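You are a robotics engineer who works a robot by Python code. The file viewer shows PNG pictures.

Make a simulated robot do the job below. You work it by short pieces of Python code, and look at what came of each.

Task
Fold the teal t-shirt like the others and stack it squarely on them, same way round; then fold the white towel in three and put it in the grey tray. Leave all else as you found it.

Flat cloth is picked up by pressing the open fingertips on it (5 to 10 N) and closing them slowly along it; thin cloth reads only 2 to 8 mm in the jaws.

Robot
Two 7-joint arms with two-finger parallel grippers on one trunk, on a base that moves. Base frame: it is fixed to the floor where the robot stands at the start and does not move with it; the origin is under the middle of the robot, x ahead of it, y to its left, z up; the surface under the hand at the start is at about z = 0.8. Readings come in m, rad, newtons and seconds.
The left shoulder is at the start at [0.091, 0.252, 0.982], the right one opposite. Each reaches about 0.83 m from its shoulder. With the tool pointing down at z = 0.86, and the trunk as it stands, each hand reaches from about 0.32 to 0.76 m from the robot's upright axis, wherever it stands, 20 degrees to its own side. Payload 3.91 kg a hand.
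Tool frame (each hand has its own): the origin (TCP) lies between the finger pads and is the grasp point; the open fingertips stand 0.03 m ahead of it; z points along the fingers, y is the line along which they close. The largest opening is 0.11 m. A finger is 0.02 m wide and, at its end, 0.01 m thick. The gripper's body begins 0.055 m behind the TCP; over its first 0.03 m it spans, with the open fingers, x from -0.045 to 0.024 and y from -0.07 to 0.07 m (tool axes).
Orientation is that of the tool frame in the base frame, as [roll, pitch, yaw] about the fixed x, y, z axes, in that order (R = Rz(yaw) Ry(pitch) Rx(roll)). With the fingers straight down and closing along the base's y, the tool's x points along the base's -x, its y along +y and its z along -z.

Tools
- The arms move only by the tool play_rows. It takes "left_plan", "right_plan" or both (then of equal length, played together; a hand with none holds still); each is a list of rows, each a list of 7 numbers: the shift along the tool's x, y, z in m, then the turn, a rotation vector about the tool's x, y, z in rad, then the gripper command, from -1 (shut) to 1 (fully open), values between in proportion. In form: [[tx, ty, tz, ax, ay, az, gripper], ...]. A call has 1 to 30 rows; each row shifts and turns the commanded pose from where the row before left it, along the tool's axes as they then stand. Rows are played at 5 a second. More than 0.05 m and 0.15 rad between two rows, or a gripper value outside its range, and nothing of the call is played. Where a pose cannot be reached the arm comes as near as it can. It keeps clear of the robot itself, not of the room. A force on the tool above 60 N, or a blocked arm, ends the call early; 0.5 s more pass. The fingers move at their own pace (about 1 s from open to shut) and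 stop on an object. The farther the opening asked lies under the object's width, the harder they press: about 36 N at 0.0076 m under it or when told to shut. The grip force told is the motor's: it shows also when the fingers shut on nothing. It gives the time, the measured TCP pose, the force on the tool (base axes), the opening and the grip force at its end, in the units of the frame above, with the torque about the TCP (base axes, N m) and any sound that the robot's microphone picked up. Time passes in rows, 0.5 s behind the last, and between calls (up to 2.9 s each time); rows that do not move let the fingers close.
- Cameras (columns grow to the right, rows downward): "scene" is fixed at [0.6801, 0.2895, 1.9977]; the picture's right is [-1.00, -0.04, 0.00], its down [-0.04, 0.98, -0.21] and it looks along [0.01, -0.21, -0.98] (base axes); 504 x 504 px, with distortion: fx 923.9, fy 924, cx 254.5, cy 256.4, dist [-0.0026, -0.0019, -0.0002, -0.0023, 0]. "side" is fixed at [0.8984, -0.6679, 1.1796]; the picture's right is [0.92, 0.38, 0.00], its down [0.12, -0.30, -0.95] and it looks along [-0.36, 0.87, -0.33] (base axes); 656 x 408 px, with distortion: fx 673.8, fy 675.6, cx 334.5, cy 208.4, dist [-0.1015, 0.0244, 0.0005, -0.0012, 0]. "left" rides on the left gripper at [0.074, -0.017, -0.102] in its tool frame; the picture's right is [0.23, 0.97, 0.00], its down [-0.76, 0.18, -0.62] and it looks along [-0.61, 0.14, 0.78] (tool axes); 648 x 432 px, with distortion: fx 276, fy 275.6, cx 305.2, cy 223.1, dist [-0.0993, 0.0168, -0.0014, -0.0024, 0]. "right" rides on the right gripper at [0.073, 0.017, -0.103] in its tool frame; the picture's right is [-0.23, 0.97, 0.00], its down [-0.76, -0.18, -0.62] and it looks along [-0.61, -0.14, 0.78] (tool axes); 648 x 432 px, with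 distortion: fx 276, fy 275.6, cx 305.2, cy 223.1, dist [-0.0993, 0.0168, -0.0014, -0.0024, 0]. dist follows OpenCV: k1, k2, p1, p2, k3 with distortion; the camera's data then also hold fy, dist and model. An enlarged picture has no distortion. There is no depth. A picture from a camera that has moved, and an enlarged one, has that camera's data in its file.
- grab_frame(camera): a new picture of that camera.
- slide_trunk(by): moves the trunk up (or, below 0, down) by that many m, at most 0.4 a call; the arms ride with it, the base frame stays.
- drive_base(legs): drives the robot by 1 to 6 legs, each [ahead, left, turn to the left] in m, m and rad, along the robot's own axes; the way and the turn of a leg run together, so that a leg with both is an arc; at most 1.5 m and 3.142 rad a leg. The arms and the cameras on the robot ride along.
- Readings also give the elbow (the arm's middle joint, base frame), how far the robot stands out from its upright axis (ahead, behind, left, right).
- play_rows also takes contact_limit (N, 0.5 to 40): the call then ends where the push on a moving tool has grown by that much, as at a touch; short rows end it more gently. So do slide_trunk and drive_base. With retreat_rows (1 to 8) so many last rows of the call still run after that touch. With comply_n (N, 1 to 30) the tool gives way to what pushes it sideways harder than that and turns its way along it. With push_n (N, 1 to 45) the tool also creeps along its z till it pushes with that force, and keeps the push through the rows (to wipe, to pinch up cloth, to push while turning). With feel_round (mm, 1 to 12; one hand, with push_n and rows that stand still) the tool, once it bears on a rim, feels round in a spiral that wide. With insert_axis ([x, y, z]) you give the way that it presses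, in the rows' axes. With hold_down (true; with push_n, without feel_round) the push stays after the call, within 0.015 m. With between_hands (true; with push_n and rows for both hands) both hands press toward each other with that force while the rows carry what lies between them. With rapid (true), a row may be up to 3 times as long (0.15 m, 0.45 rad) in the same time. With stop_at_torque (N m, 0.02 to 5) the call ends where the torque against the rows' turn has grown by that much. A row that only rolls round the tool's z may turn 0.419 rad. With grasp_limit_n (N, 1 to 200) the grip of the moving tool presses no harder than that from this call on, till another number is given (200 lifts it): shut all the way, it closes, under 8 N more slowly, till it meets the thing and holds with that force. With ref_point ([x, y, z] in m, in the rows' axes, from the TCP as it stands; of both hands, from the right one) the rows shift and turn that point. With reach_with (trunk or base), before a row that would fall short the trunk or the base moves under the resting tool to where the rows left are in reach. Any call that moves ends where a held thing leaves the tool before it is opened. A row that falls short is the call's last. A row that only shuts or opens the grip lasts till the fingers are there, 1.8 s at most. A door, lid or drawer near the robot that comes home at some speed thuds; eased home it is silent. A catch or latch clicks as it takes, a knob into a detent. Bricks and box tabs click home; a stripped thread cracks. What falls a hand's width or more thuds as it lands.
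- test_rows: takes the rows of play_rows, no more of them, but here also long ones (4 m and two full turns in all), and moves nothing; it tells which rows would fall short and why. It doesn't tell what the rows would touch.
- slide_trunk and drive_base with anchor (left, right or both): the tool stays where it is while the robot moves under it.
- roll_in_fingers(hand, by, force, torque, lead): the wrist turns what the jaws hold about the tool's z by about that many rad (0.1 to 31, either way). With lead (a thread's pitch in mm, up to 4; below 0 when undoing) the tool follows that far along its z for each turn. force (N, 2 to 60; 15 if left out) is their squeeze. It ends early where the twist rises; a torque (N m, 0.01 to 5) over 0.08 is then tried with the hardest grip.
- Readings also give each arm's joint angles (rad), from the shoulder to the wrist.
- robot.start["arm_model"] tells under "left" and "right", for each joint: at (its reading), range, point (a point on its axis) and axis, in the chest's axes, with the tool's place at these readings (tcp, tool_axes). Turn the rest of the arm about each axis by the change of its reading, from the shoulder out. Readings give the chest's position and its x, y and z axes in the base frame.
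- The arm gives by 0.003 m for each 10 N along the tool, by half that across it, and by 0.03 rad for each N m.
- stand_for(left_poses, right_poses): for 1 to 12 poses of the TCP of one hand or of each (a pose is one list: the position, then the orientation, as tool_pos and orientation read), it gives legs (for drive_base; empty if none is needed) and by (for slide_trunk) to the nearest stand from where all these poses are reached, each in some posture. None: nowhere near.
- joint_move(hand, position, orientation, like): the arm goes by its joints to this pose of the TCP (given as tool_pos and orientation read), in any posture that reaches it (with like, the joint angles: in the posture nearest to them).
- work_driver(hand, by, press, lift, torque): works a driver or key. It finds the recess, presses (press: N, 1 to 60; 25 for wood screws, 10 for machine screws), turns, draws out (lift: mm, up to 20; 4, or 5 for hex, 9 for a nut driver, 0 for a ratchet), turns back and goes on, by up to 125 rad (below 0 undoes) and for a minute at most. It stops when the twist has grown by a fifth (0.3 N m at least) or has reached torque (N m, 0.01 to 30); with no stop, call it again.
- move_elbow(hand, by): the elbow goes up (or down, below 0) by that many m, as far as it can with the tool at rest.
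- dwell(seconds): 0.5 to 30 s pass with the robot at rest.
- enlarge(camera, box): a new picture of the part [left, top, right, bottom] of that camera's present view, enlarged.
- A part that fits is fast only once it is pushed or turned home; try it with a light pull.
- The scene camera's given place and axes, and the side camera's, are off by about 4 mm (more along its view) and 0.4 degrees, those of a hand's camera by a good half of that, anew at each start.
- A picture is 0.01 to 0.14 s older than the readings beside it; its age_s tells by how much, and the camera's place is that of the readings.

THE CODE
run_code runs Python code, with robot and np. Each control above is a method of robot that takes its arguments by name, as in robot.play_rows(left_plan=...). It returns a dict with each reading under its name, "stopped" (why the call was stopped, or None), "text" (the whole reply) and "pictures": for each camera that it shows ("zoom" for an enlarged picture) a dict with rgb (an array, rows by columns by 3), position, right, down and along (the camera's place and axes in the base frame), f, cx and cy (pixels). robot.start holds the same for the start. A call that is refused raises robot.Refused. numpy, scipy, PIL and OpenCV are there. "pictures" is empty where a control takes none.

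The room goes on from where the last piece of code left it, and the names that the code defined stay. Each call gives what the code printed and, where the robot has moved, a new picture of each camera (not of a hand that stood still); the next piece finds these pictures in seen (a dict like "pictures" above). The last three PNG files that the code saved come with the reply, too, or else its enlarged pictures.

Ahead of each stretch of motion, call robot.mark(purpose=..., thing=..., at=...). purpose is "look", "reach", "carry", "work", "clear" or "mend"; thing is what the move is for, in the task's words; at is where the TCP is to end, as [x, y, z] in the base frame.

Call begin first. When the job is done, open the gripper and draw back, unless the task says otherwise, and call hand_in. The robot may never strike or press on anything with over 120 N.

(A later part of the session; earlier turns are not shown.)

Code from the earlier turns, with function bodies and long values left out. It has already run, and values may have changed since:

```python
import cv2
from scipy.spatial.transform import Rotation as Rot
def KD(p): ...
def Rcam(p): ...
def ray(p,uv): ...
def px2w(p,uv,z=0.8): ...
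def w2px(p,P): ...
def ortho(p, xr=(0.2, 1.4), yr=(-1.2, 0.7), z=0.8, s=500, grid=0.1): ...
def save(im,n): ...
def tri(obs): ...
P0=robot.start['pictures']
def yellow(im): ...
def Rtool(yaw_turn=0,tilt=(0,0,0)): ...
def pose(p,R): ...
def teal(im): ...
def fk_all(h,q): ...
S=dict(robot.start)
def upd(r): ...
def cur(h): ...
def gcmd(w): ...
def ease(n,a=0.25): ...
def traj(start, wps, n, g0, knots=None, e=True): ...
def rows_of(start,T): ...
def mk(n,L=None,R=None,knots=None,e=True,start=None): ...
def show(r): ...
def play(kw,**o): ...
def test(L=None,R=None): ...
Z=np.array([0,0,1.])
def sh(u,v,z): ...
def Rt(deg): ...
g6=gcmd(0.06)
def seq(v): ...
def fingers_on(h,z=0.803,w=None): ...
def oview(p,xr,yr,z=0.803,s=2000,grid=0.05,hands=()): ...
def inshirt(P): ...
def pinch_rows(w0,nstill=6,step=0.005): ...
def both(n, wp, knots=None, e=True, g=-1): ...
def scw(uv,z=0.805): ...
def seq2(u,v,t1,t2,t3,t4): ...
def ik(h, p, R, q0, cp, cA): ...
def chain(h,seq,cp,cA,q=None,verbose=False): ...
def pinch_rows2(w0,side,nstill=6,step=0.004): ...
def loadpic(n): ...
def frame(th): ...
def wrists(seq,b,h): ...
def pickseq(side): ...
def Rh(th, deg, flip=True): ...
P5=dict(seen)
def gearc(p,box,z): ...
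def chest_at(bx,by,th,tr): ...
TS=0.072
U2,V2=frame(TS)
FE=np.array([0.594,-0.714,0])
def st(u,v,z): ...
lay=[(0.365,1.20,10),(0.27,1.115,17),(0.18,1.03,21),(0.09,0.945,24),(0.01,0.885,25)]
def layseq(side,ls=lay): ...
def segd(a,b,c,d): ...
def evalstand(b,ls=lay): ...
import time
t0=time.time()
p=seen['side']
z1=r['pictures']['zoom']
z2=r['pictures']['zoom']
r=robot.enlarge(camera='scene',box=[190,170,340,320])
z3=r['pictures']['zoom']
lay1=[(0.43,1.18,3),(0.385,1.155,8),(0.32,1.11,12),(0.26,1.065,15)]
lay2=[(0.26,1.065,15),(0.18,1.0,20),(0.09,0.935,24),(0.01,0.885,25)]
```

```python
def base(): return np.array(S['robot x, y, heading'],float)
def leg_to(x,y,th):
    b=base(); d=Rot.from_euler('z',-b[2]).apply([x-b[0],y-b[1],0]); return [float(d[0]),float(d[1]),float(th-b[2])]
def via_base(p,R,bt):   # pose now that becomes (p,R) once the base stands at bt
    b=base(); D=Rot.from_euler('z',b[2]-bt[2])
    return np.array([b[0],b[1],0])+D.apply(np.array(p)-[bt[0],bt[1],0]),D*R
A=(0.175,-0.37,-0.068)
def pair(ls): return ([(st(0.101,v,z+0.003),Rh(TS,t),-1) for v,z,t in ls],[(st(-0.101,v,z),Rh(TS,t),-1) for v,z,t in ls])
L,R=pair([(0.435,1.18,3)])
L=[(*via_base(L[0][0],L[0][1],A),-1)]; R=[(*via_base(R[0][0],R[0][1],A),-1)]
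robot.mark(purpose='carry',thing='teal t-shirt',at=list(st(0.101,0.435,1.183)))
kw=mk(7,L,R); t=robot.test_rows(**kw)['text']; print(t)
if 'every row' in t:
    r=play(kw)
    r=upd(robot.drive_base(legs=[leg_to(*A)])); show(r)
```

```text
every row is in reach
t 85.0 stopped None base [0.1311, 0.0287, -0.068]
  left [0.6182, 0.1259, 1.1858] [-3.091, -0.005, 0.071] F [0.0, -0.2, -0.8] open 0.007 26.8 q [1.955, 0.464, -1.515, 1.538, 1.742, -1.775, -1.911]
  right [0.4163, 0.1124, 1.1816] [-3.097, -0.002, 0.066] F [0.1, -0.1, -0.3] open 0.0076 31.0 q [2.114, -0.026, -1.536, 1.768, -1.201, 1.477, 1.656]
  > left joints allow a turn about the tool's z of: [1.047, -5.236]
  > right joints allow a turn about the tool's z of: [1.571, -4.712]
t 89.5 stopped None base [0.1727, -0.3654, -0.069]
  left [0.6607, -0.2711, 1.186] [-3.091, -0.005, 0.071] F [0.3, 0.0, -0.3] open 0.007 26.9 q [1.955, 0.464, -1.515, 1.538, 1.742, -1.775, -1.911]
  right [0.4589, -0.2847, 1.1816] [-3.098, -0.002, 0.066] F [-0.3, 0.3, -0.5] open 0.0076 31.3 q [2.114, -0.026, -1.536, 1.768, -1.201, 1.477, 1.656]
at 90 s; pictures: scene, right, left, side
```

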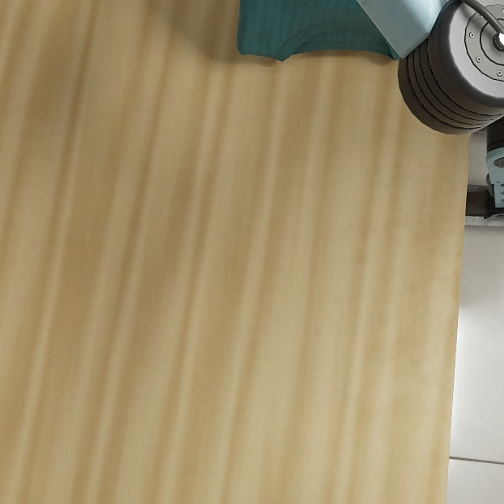

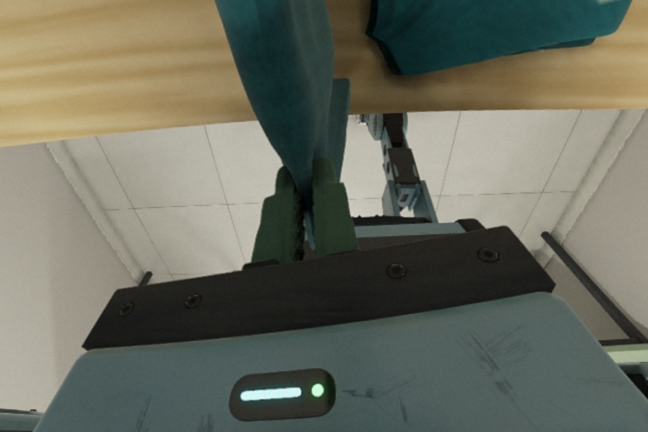

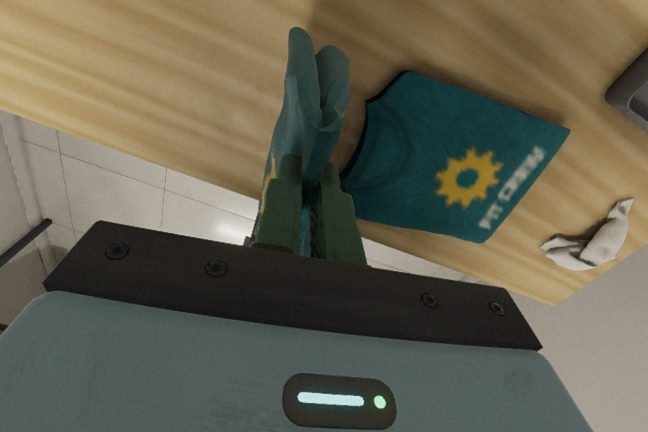

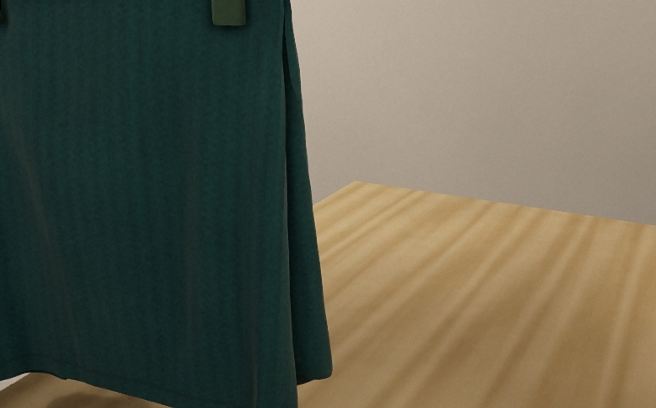

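```python
P6=dict(seen)
r=robot.enlarge(camera='left',box=[330,50,590,260]); z1=r['pictures']['zoom']; P6['zl']=z1
r=robot.enlarge(camera='left',box=[520,170,648,300]); z2=r['pictures']['zoom']; save(z2['rgb'],'z2'); P6['zt']=z2
def stview(p,z=0.836,s=1500,ur=(-0.2,0.2),vr=(-0.08,0.48),fr=None):
    # up = +u, left = +v
    o0,uu,vv=(FE,U2,V2) if fr is None else fr
    H=int((ur[1]-ur[0])*s); W=int((vr[1]-vr[0])*s)
    a=ur[1]-(np.arange(H)+.5)/s; b=vr[1]-(np.arange(W)+.5)/s
    AA,BB=np.meshgrid(a,b,indexing='ij'); Pw=o0*[1,1,0]+AA.reshape(-1,1)*uu+BB.reshape(-1,1)*vv+z*Z
    uv=w2px(p,Pw).reshape(H,W,2).astype(np.float32)
    im=cv2.remap(np.ascontiguousarray(p['rgb']),uv[...,0],uv[...,1],cv2.INTER_CUBIC); ov=im.copy()
    for x in np.arange(np.ceil(ur[0]/.05)*.05,ur[1],.05): cv2.line(ov,(0,int((ur[1]-x)*s)),(W,int((ur[1]-x)*s)),(255,255,255),1)
    for y in np.arange(np.ceil(vr[0]/.05)*.05,vr[1],.05): cv2.line(ov,(int((vr[1]-y)*s),0),(int((vr[1]-y)*s),H),(255,255,255),1)
    im=cv2.addWeighted(im,.75,ov,.25,0)
    for x in np.arange(np.ceil(ur[0]/.05)*.05,ur[1],.05): cv2.putText(im,'%.2f'%x,(2,int((ur[1]-x)*s)-2),0,0.4,(255,60,60),1)
    for y in np.arange(np.ceil(vr[0]/.05)*.05,vr[1],.05): cv2.putText(im,'%.2f'%y,(int((vr[1]-y)*s)+2,12),0,0.4,(255,60,60),1)
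    return im
save(stview(z1),'a'); save(stview(seen['right']),'b')
for z in (0.82,0.83,0.84,0.85): print(z,gearc(P0['right'],(0,130,120,240),z),gearc(P5['left'],(570,160,648,225),z),gearc(P6['left'],(425,140,510,215),z))
print(px2w(seen['left'],[(541,247),(633,199),(580,268),(556,305),(607,98)],0.805))
```

```text
code42:9: RuntimeWarning: Mean of empty slice.
  r_,c_=np.where(o); return round(0.8-(r_.mean()+.5)/1000,4),round(-0.4-(c_.mean()+.5)/1000,4),o.sum()
numpy/_core/_methods.py:144: RuntimeWarning: invalid value encountered in scalar divide
  ret = ret.dtype.type(ret / rcount)
0.82 (np.float64(0.5886), np.float64(-0.6017), np.int64(5996)) (np.float64(0.5791), np.float64(-0.6168), np.int64(5363)) (np.float64(nan), np.float64(nan), np.int64(0))
0.83 (np.float64(0.5854), np.float64(-0.5898), np.int64(5624)) (np.float64(0.583), np.float64(-0.6015), np.int64(5113)) (np.float64(nan), np.float64(nan), np.int64(0))
0.84 (np.float64(0.582), np.float64(-0.5779), np.int64(5262)) (np.float64(0.587), np.float64(-0.5859), np.int64(4891)) (np.float64(nan), np.float64(nan), np.int64(0))
0.85 (np.float64(0.5789), np.float64(-0.5659), np.int64(4900)) (np.float64(0.5909), np.float64(-0.5706), np.int64(4650)) (np.float64(nan), np.float64(nan), np.int64(0))
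[[ 0.4887174  -0.91055348  0.805     ]
 [ 0.67158133 -1.00956888  0.805     ]
 [ 0.46640445 -1.08353004  0.805     ]
 [ 0.32017907 -1.15688759  0.805     ]
 [ 0.80134549 -0.75703776  0.805     ]]
at 91 s; pictures: z2.png, a.png, b.png
```

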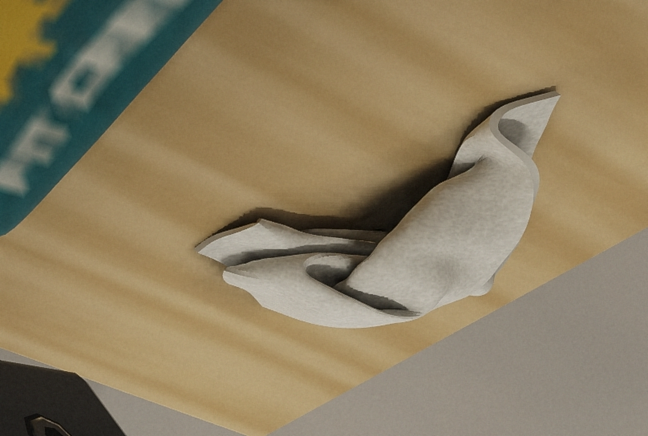

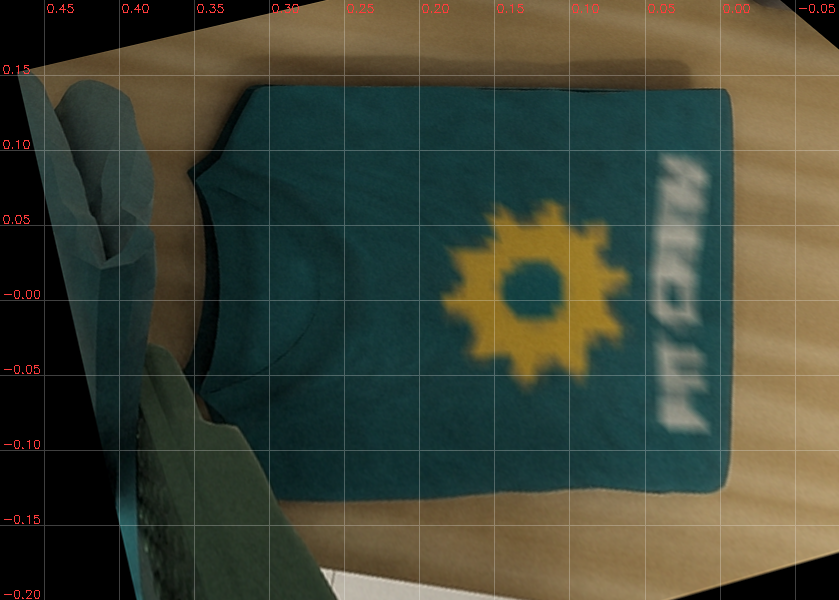

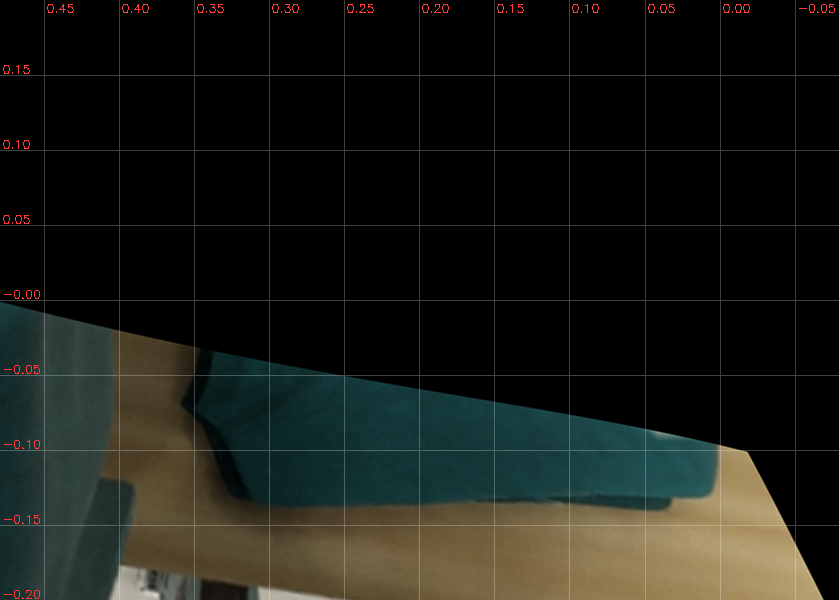

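```python
FE=st(0.002,-0.002,0)
robot.mark(purpose='carry',thing='teal t-shirt',at=list(st(0.101,0.01,0.888)))
L,R=pair([(0.39,1.158,8),(0.325,1.124,12),(0.26,1.083,15)])
kw=mk(11,L,R); t=robot.test_rows(**kw)['text']; print(t)
if 'every row' in t: r=play(kw)
```

```text
every row is in reach
t 93.5 stopped None base [0.1728, -0.3656, -0.069]
  left [0.6783, -0.4496, 1.0858] [-2.88, 0.0, 0.075] F [1.1, 0.3, -0.9] open 0.007 26.8 q [1.813, -0.223, -1.67, 0.798, 1.602, -1.78, -1.993]
  right [0.4762, -0.4645, 1.0825] [-2.88, 0.0, 0.072] F [-0.1, 0.1, -0.4] open 0.0073 31.3 q [1.871, 0.658, -1.667, 2.255, -1.461, 1.232, 1.442]
  > left joints allow a turn about the tool's z of: [0.873, -4.887]
  > right joints allow a turn about the tool's z of: [1.571, -4.363]
at 94 s; pictures: scene, right, left, side
```

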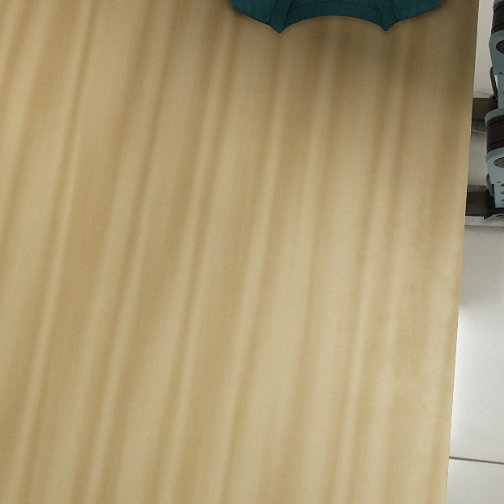

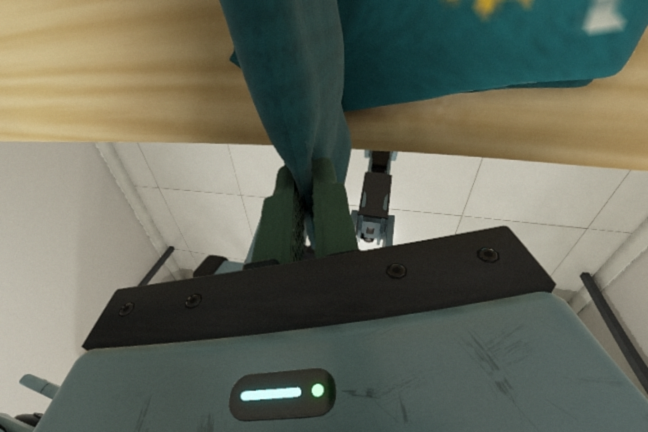

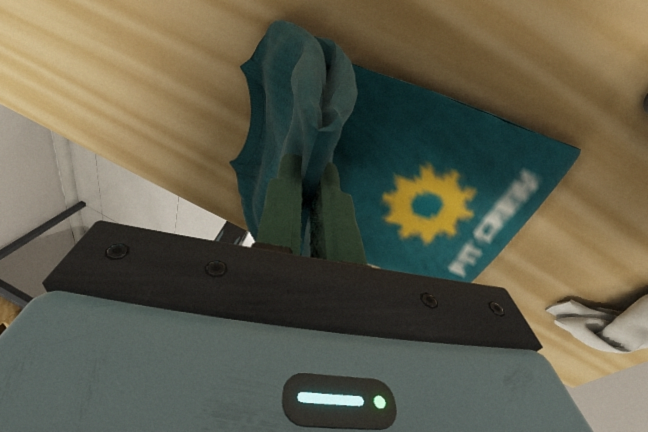

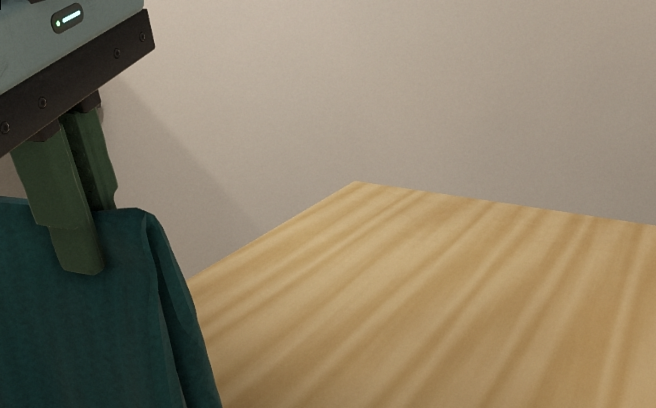

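```python
r=robot.enlarge(camera='left',box=[220,5,420,185]); save(r['pictures']['zoom']['rgb'],'z1')
lay2=[(0.26,1.083,15),(0.18,1.02,20),(0.10,0.955,24),(0.01,0.885,25)]
for b in [(0.19,-0.665,-0.12,0.265),(0.19,-0.65,-0.17,0.265),(0.195,-0.66,-0.10,0.265)]:
    print(b,evalstand(b,lay2))
print(S['stands out'])
```

```text
(0.19, -0.665, -0.12, 0.265) [(0, 0, 0.18, 1.7, -0.32), (0, 0, 0.19, 1.6, -0.05), (0, 0, 0.19, 1.3, 0.21), (0, 0, 0.17, 0.7, 0.45)]
(0.19, -0.65, -0.17, 0.265) [(0, 0, 0.18, 1.8, -0.32), (0, 0, 0.19, 1.6, -0.05), (0, 0, 0.19, 1.3, 0.21), (0, 0, 0.18, 0.7, 0.44)]
(0.195, -0.66, -0.1, 0.265) [(0, 0, 0.18, 1.7, -0.29), (0, 0, 0.19, 1.6, -0.02), (0, 0, 0.19, 1.3, 0.24), (0, 0, 0.17, 0.6, 0.48)]
[0.61, 0.28, 0.32, 0.5]
at 94 s; pictures: z1.png
```

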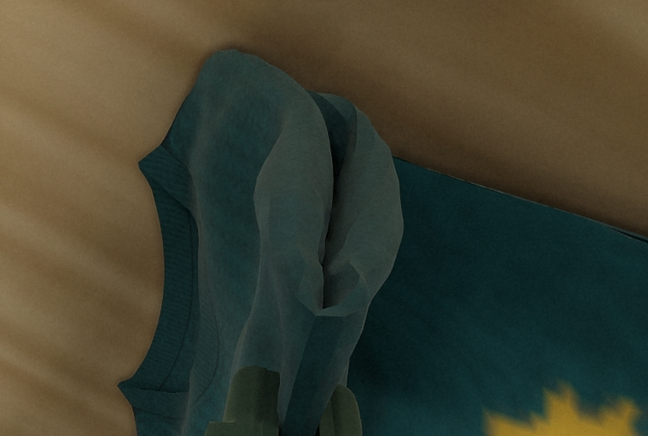

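```python
B=(0.192,-0.648,-0.15)
r=upd(robot.drive_base(legs=[leg_to(*B)],anchor='both')); show(r)
L,R=pair([(0.18,1.02,20),(0.10,0.955,24),(0.045,0.91,25),(0.01,0.886,25)])
test(L,R)
```

```text
t 100.4 stopped None base [0.1827, -0.6485, -0.148]
  left [0.6774, -0.4507, 1.0863] [-2.878, 0.002, 0.077] F [1.2, 0.0, -1.1] open 0.007 26.6 q [1.887, 0.752, -1.726, 1.726, 1.573, -1.749, -1.963]
  right [0.476, -0.465, 1.0825] [-2.88, 0.004, 0.076] F [-0.4, -0.1, -0.6] open 0.0073 30.9 q [1.843, -0.3, -1.614, 1.515, -1.464, 1.239, 1.587]
every row is in reach
at 100 s; pictures: scene, side
```

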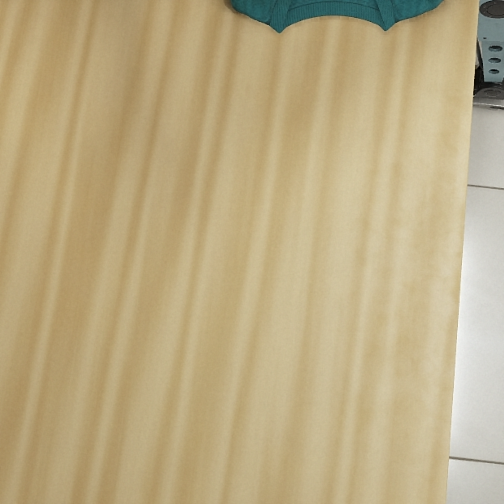

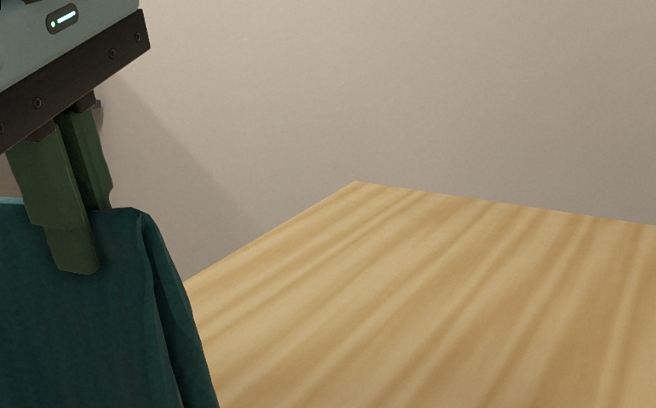

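```python
L,R=pair([(0.18,1.015,20),(0.105,0.95,24),(0.05,0.905,25)])
r=play(mk(12,L,R))
def inst(P): return np.c_[(P-FE)@U2,(P-FE)@V2].round(4)
```

```text
t 103.3 stopped None base [0.1827, -0.6485, -0.148]
  left [0.6936, -0.6585, 0.9072] [-2.704, 0.0, 0.075] F [1.5, 0.6, -1.5] open 0.007 27.7 q [1.543, -0.035, -1.85, 0.906, 1.424, -1.648, -1.932]
  right [0.4912, -0.6736, 0.905] [-2.703, -0.003, 0.073] F [-0.6, 0.6, -0.6] open 0.0073 30.7 q [1.56, 0.365, -1.934, 1.946, -1.827, 0.812, 1.41]
  > left joints allow a turn about the tool's z of: [1.047, -4.887]
  > right joints allow a turn about the tool's z of: [1.745, -4.712]
at 104 s; pictures: scene, right, left, side
```

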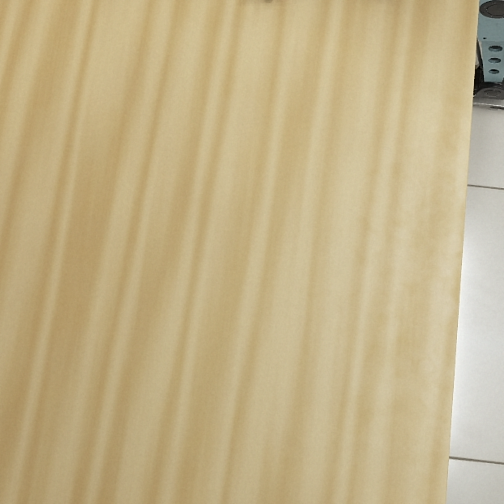

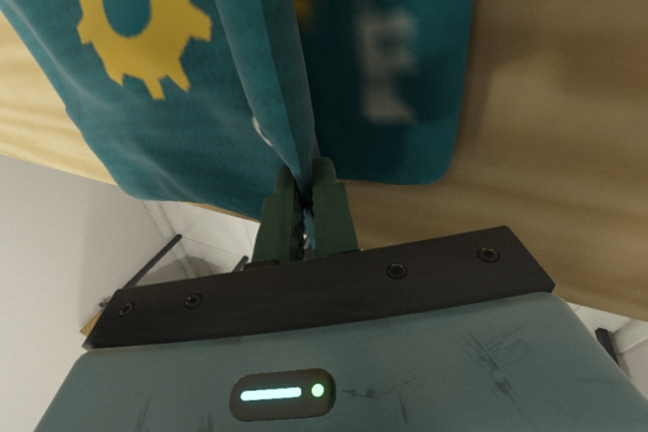

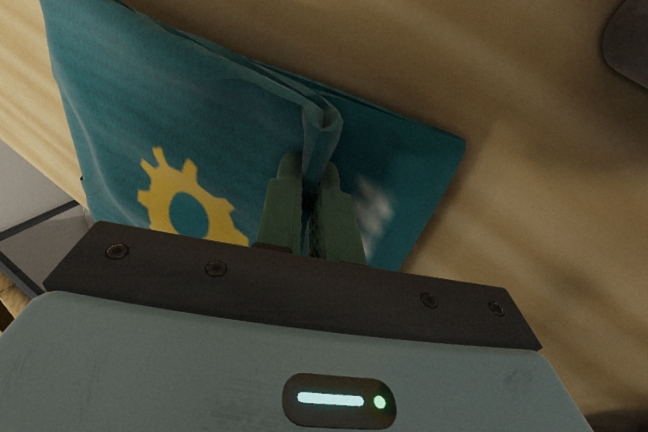

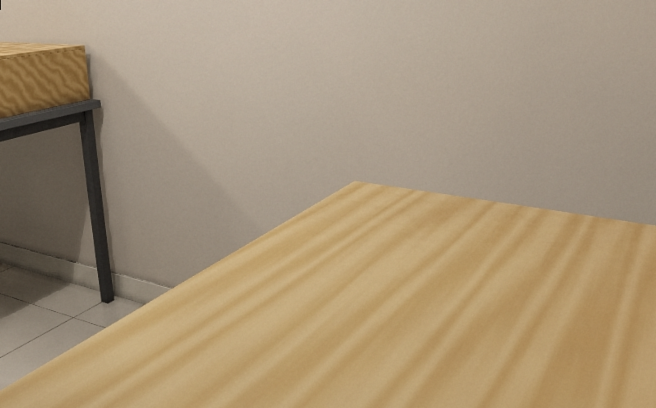

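```python
P7=dict(seen)
save(np.vstack([stview(seen['left'],0.836,1300),stview(seen['right'],0.836,1300)]),'a')
save(np.vstack([stview(seen['left'],0.858,1300),stview(seen['right'],0.858,1300)]),'b')
print('stack corner far',tri([(P7['left'],(467,141)),(P6['left'],(571,129))]))
for z in (0.826,0.836):
    print(z,'L',inst(px2w(seen['left'],[(467,141),(402,268),(400,117)],z)).tolist(),'R',inst(px2w(seen['right'],[(473,5),(455,150),(380,183)],z)).tolist())
X,res=tri([(seen['left'],(189,217)),(seen['right'],(124,5))]); print('gear',inst(X[None]),X[2],res)
```

```text
stack corner far (array([ 0.7357589 , -0.71494334,  0.82848819]), [array([-0.1,  0.2]), array([ 0. , -0.1])])
0.826 L [[0.139, -0.0096], [0.0329, -0.0174], [0.1375, 0.0321]] R [[-0.039, -0.0147], [-0.1107, -0.0112], [-0.1362, 0.0356]]
0.836 L [[0.1409, -0.0078], [0.0407, -0.0152], [0.1395, 0.0316]] R [[-0.0384, -0.0144], [-0.1057, -0.0111], [-0.1297, 0.0329]]
gear [[0.0042 0.1675]] 0.8575716242639941 [array([ 1. , -0.2]), array([-1.3,  0.6])]
at 104 s; pictures: a.png, b.png
```

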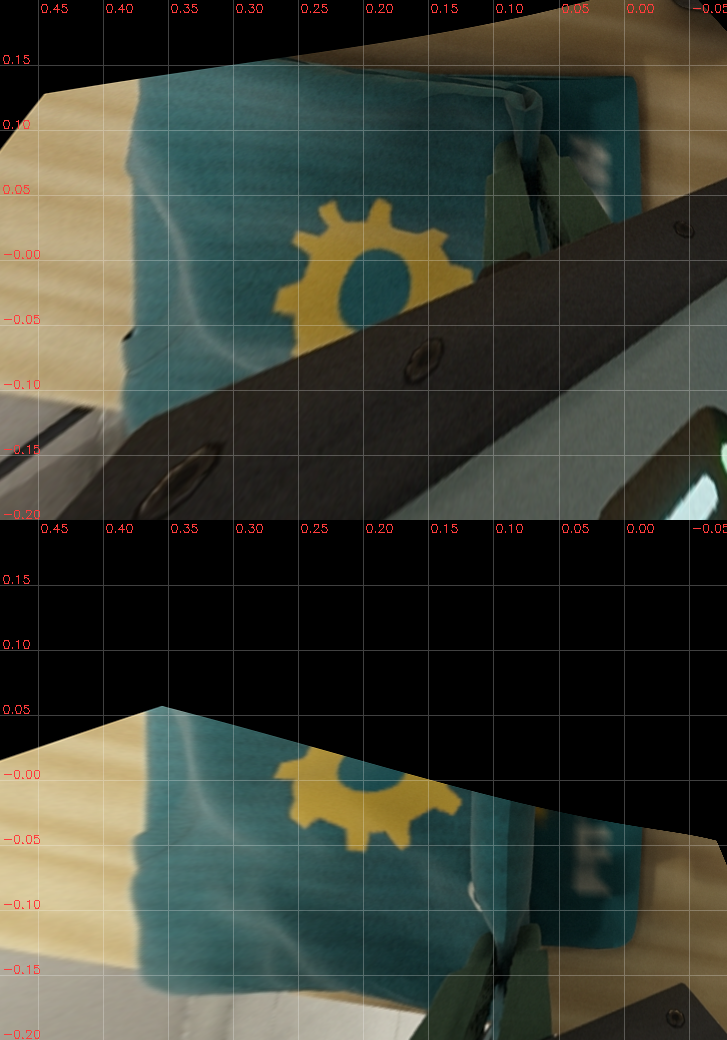

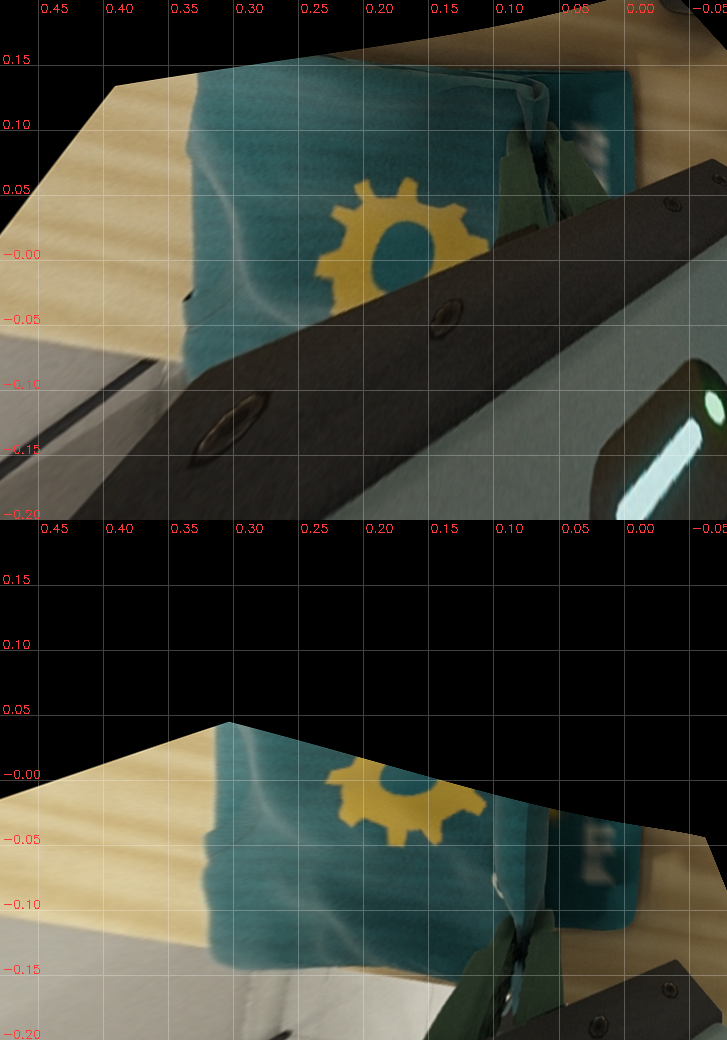

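```python
L,R=pair([(0.02,0.892,28),(0.002,0.884,30)])
kw=mk(6,L,R); t=robot.test_rows(**kw)['text']; print(t)
if 'every row' in t:
    r=play(kw)
    s=r['pictures']
    save(np.vstack([stview(s['left'],0.856,1300),stview(s['right'],0.856,1300)]),'b')
```

```text
left hand would fall short: row 5, 6 (row 5: the arm would meet the robot's body; short by 0.005 m and 0.017 rad; the last pose is in reach with the trunk moved by -0.1 m; with reach_with the robot looks for a place from which the rows are in reach)
at 104 s; pictures: scene, side
```

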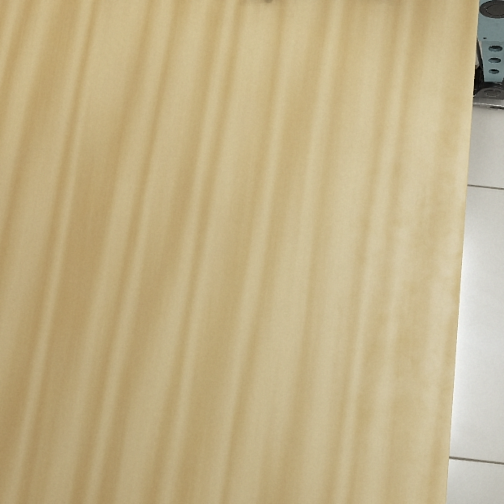

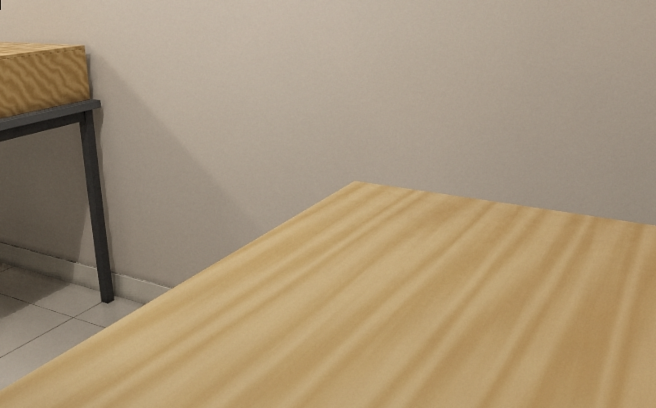

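```python
for tl in (27,25,23):
    L,R=pair([(0.02,0.892,25),(0.002,0.884,tl),(0.002-0.012,0.915,tl),(-0.012,0.96,12)])
    print(tl); test(L,R)
```

```text
27
left hand would fall short: row 2, 3 (row 2: the arm would meet the robot's body; short by 0.004 m and 0.0 rad; another posture of the arm reaches the last pose; with reach_with the robot looks for a place from which the rows are in reach)
25
every row is in reach
23
every row is in reach
at 104 s; pictures: scene, side
```

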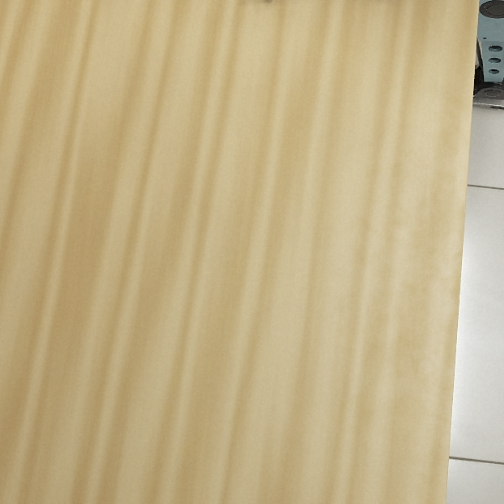

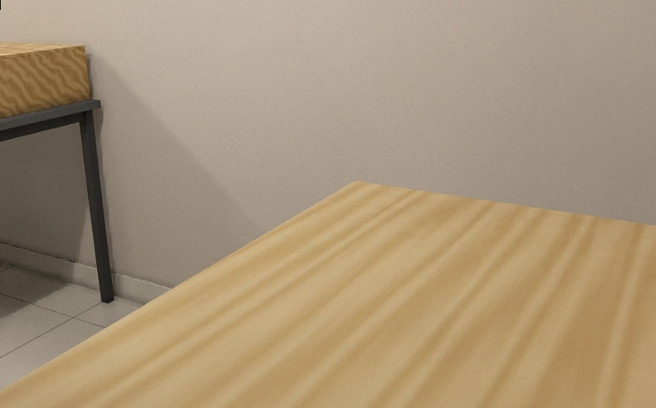

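```python
L,R=pair([(0.02,0.893,25),(0.002,0.885,25)])
r=play(mk(6,L,R))
s=r['pictures']
save(np.vstack([stview(s['left'],0.856,1300),stview(s['right'],0.856,1300)]),'b')
```

```text
t 105.5 stopped None base [0.1827, -0.6485, -0.148]
  left [0.6968, -0.7061, 0.8887] [-2.703, 0.002, 0.068] F [1.7, 0.7, -1.0] open 0.007 27.2 q [1.456, -0.3, -1.85, 0.45, 1.393, -1.618, -2.115]
  right [0.4956, -0.7201, 0.8856] [-2.705, 0.003, 0.074] F [-0.5, 0.5, -0.1] open 0.0073 30.7 q [1.536, 0.483, -1.963, 1.95, -1.799, 0.778, 1.274]
  > left joints allow a turn about the tool's z of: [0.873, -5.061]
  > right joints allow a turn about the tool's z of: [1.745, -4.538]
Traceback (most recent call last):
  File "code55", line 5, in <module>
    save(np.vstack([stview(s['left'],0.856,1300),stview(s['right'],0.856,1300)]),'b')
                           ~^^^^^^^^
KeyError: 'left'
at 106 s; pictures: scene, right, left, side
```

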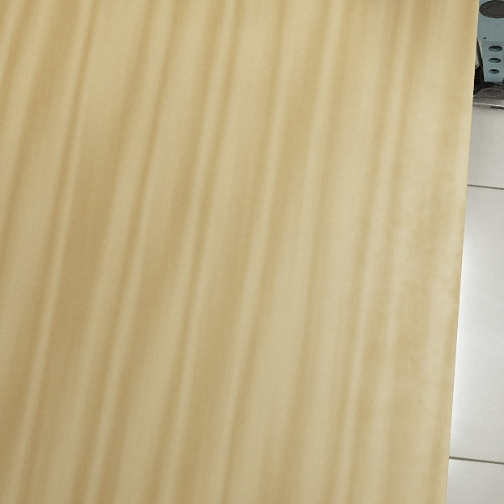

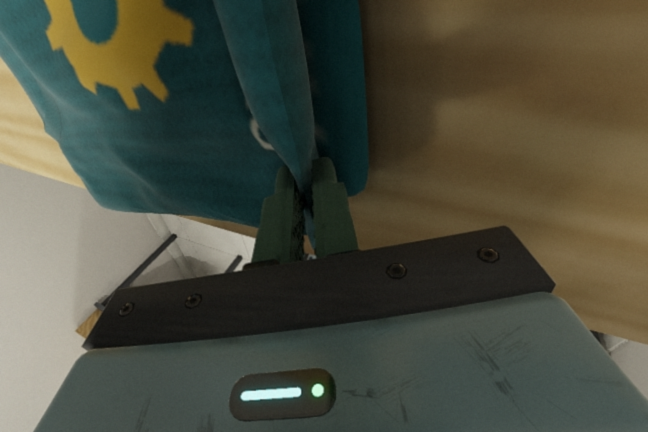

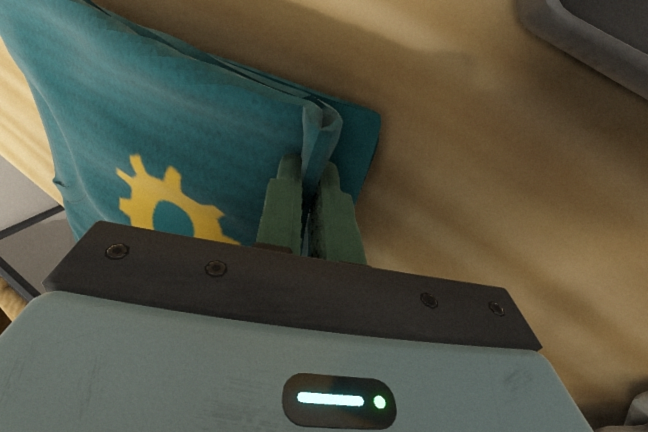

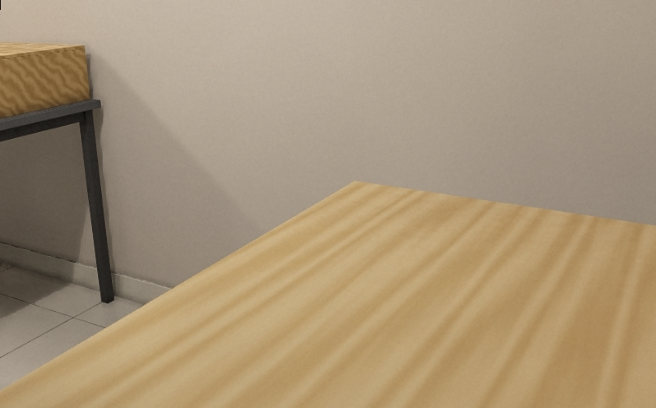

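```python
P8=dict(seen)
save(np.vstack([stview(seen['left'],0.853,1300),stview(seen['right'],0.853,1300)]),'b')
X,res=tri([(seen['left'],(175,225)),(seen['right'],(93,10))]); print('gear',inst(X[None]),X[2],res)
for z in (0.826,):
    print(z,'L',inst(px2w(seen['left'],[(381,117),(358,195)],z)).tolist(),'R',inst(px2w(seen['right'],[(361,5),(368,150)],z)).tolist())
```

```text
gear [[0.0052 0.1212]] 0.8553011188517927 [array([ 0.1, -0. ]), array([-0.1, -0. ])]
0.826 L [[0.1372, -0.0077], [0.0862, -0.0118]] R [[-0.0296, -0.0166], [-0.1005, -0.0116]]
at 106 s; pictures: b.png
```

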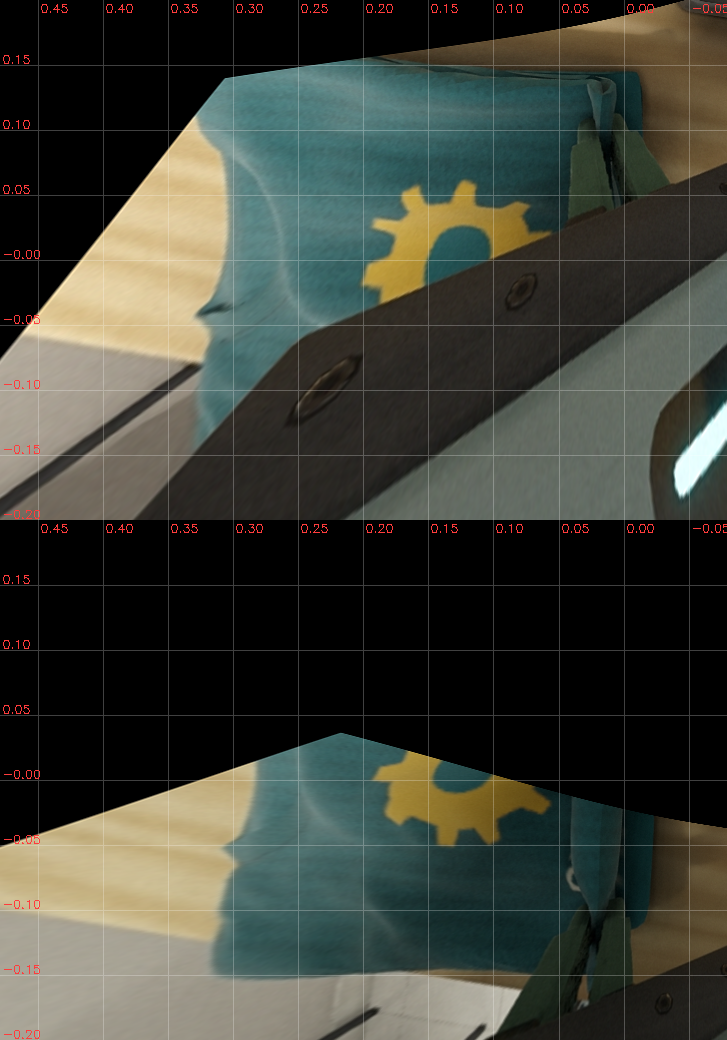

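```python
robot.mark(purpose='clear',thing='teal t-shirt',at=list(st(0.101,0.0,1.05)))
g45=gcmd(0.042)
L,R=pair([(0.002,0.885,25),(0.002,0.885,25),(-0.011,0.915,25),(-0.012,0.96,12),(0.0,1.05,0)])
L=[(p,Q,g) for (p,Q,_),g in zip(L,[g45,g45,g45,g6,g6])]; R=[(p,Q,g) for (p,Q,_),g in zip(R,[g45,g45,g45,g6,g6])]
R[-1]=(st(-0.09,-0.09,1.05),Rh(TS,0),g6)
kw=mk(15,L,R,knots=np.array([0,3,4,8,11,15])/15,e=False); t=robot.test_rows(**kw)['text']; print(t)
if 'every row' in t: r=play(kw)
```

```text
left hand would fall short: row 7 (row 7: the arm would meet the robot's body; short by 0.011 m and 0.0 rad; another posture of the arm reaches the last pose; with reach_with the robot looks for a place from which the rows are in reach)
at 106 s; pictures: scene, side
```

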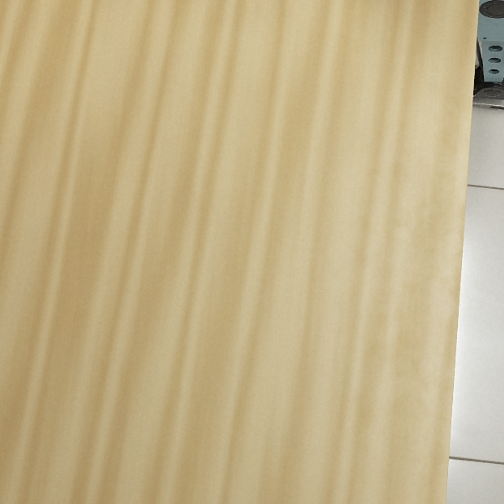

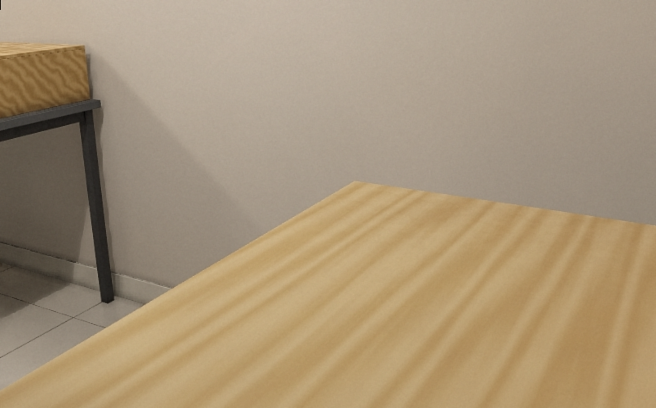

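```python
L,R=pair([(0.002,0.885,25),(0.002,0.885,25),(-0.010,0.915,18),(-0.010,0.96,8),(0.02,1.05,0)])
L=[(p,Q,g) for (p,Q,_),g in zip(L,[g45,g45,g45,g6,g6])]; R=[(p,Q,g) for (p,Q,_),g in zip(R,[g45,g45,g45,g6,g6])]
R[-1]=(st(-0.09,-0.09,1.05),Rh(TS,0),g6)
kw=mk(15,L,R,knots=np.array([0,3,4,8,11,15])/15,e=False); t=robot.test_rows(**kw)['text']; print(t)
if 'every row' in t: r=play(kw)
```

```text
every row is in reach
t 109.3 stopped None base [0.1827, -0.6485, -0.148]
  left [0.6949, -0.6884, 1.0529] [3.141, -0.004, 0.072] F [0.2, -0.1, 0.3] open 0.0599 0.0 q [1.738, 0.225, -1.602, 1.312, 1.578, -1.541, -1.836]
  right [0.5125, -0.8125, 1.0502] [-3.142, -0.003, 0.068] F [0.2, -0.1, 0.0] open 0.0597 0.1 q [1.993, 0.562, -1.892, 2.117, -1.478, 1.304, 1.293]
  > left joints allow a turn about the tool's z of: [1.047, -4.712]
  > right joints allow a turn about the tool's z of: [1.745, -4.189]
at 109 s; pictures: scene, right, left, side
```

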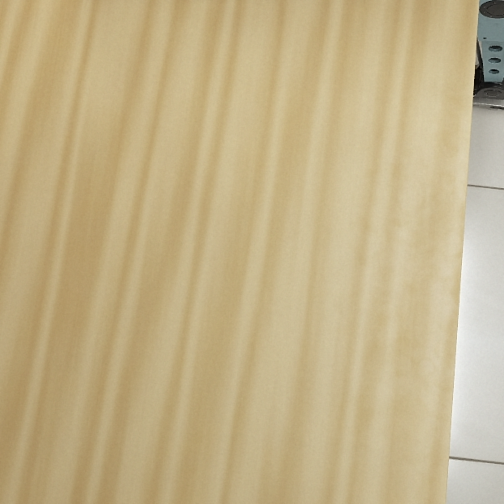

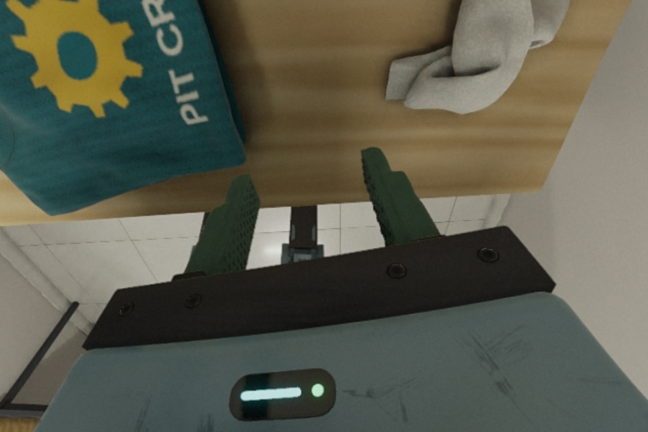

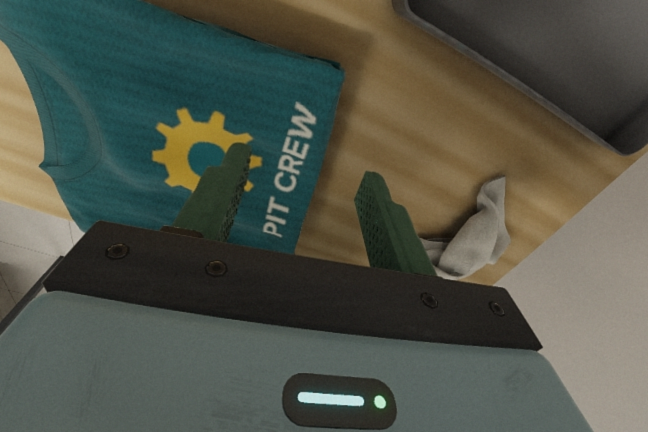

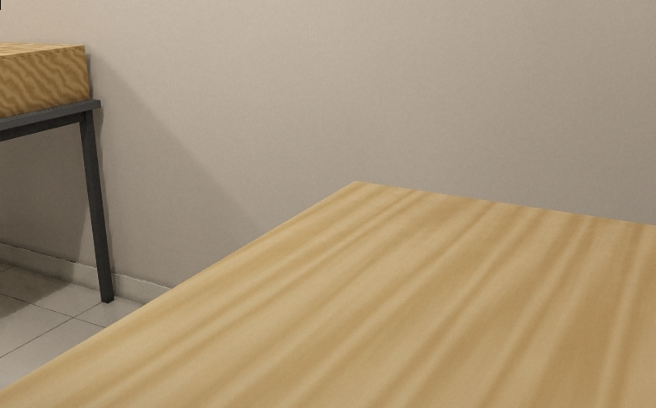

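```python
P9=dict(seen)
save(np.vstack([stview(seen['left'],0.85,1300),stview(seen['right'],0.85,1300)]),'a')
r=robot.enlarge(camera='left',box=[400,160,540,300]); P9['zl']=r['pictures']['zoom']; save(P9['zl']['rgb'],'z1')
r=robot.enlarge(camera='right',box=[370,0,590,130]); P9['zr']=r['pictures']['zoom']; save(P9['zr']['rgb'],'z2')
```

```text
at 109 s; pictures: a.png, z1.png, z2.png
```

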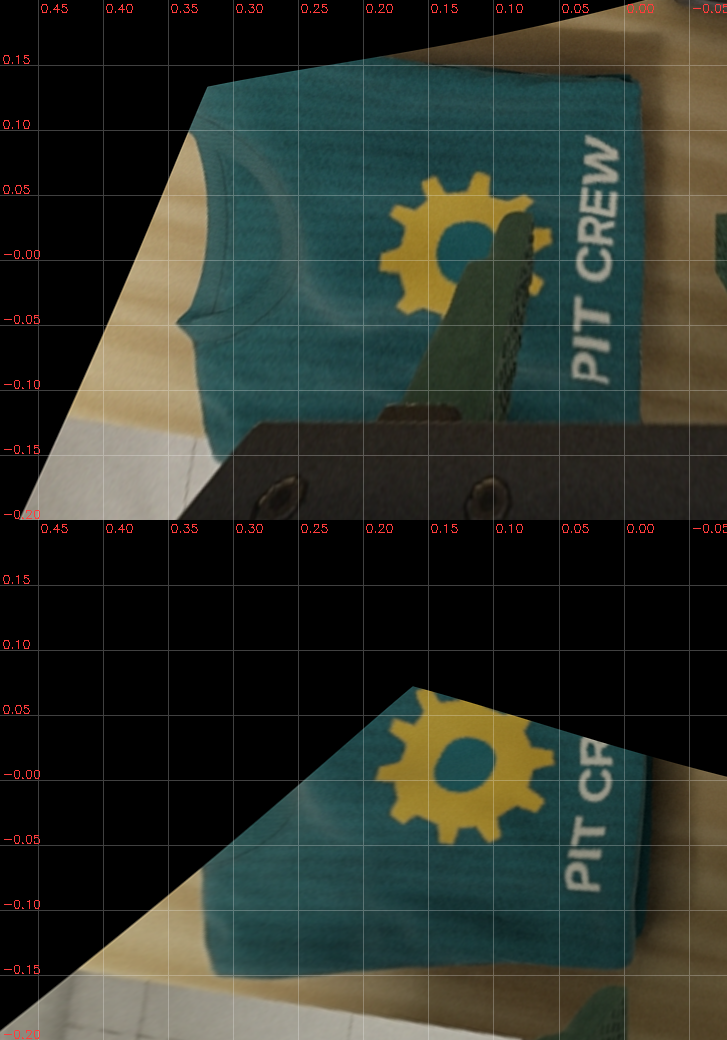

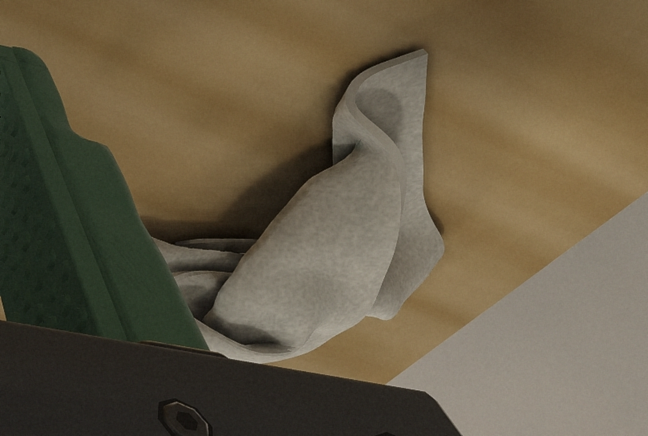

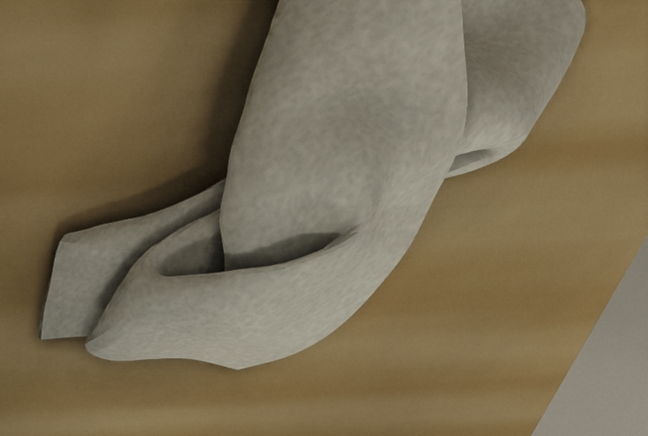

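```python
save(ortho(P9['left'],(0.3,1.1),(-1.3,-0.65),0.805,1200,0.05),'a')
save(ortho(P9['right'],(0.3,0.75),(-1.25,-0.75),0.805,1600,0.05),'b')
save(ortho(P0['right'],(0.7,1.2),(-1.3,-0.65),0.84,1200,0.05),'c')
```

```text
at 109 s; pictures: a.png, b.png, c.png
```

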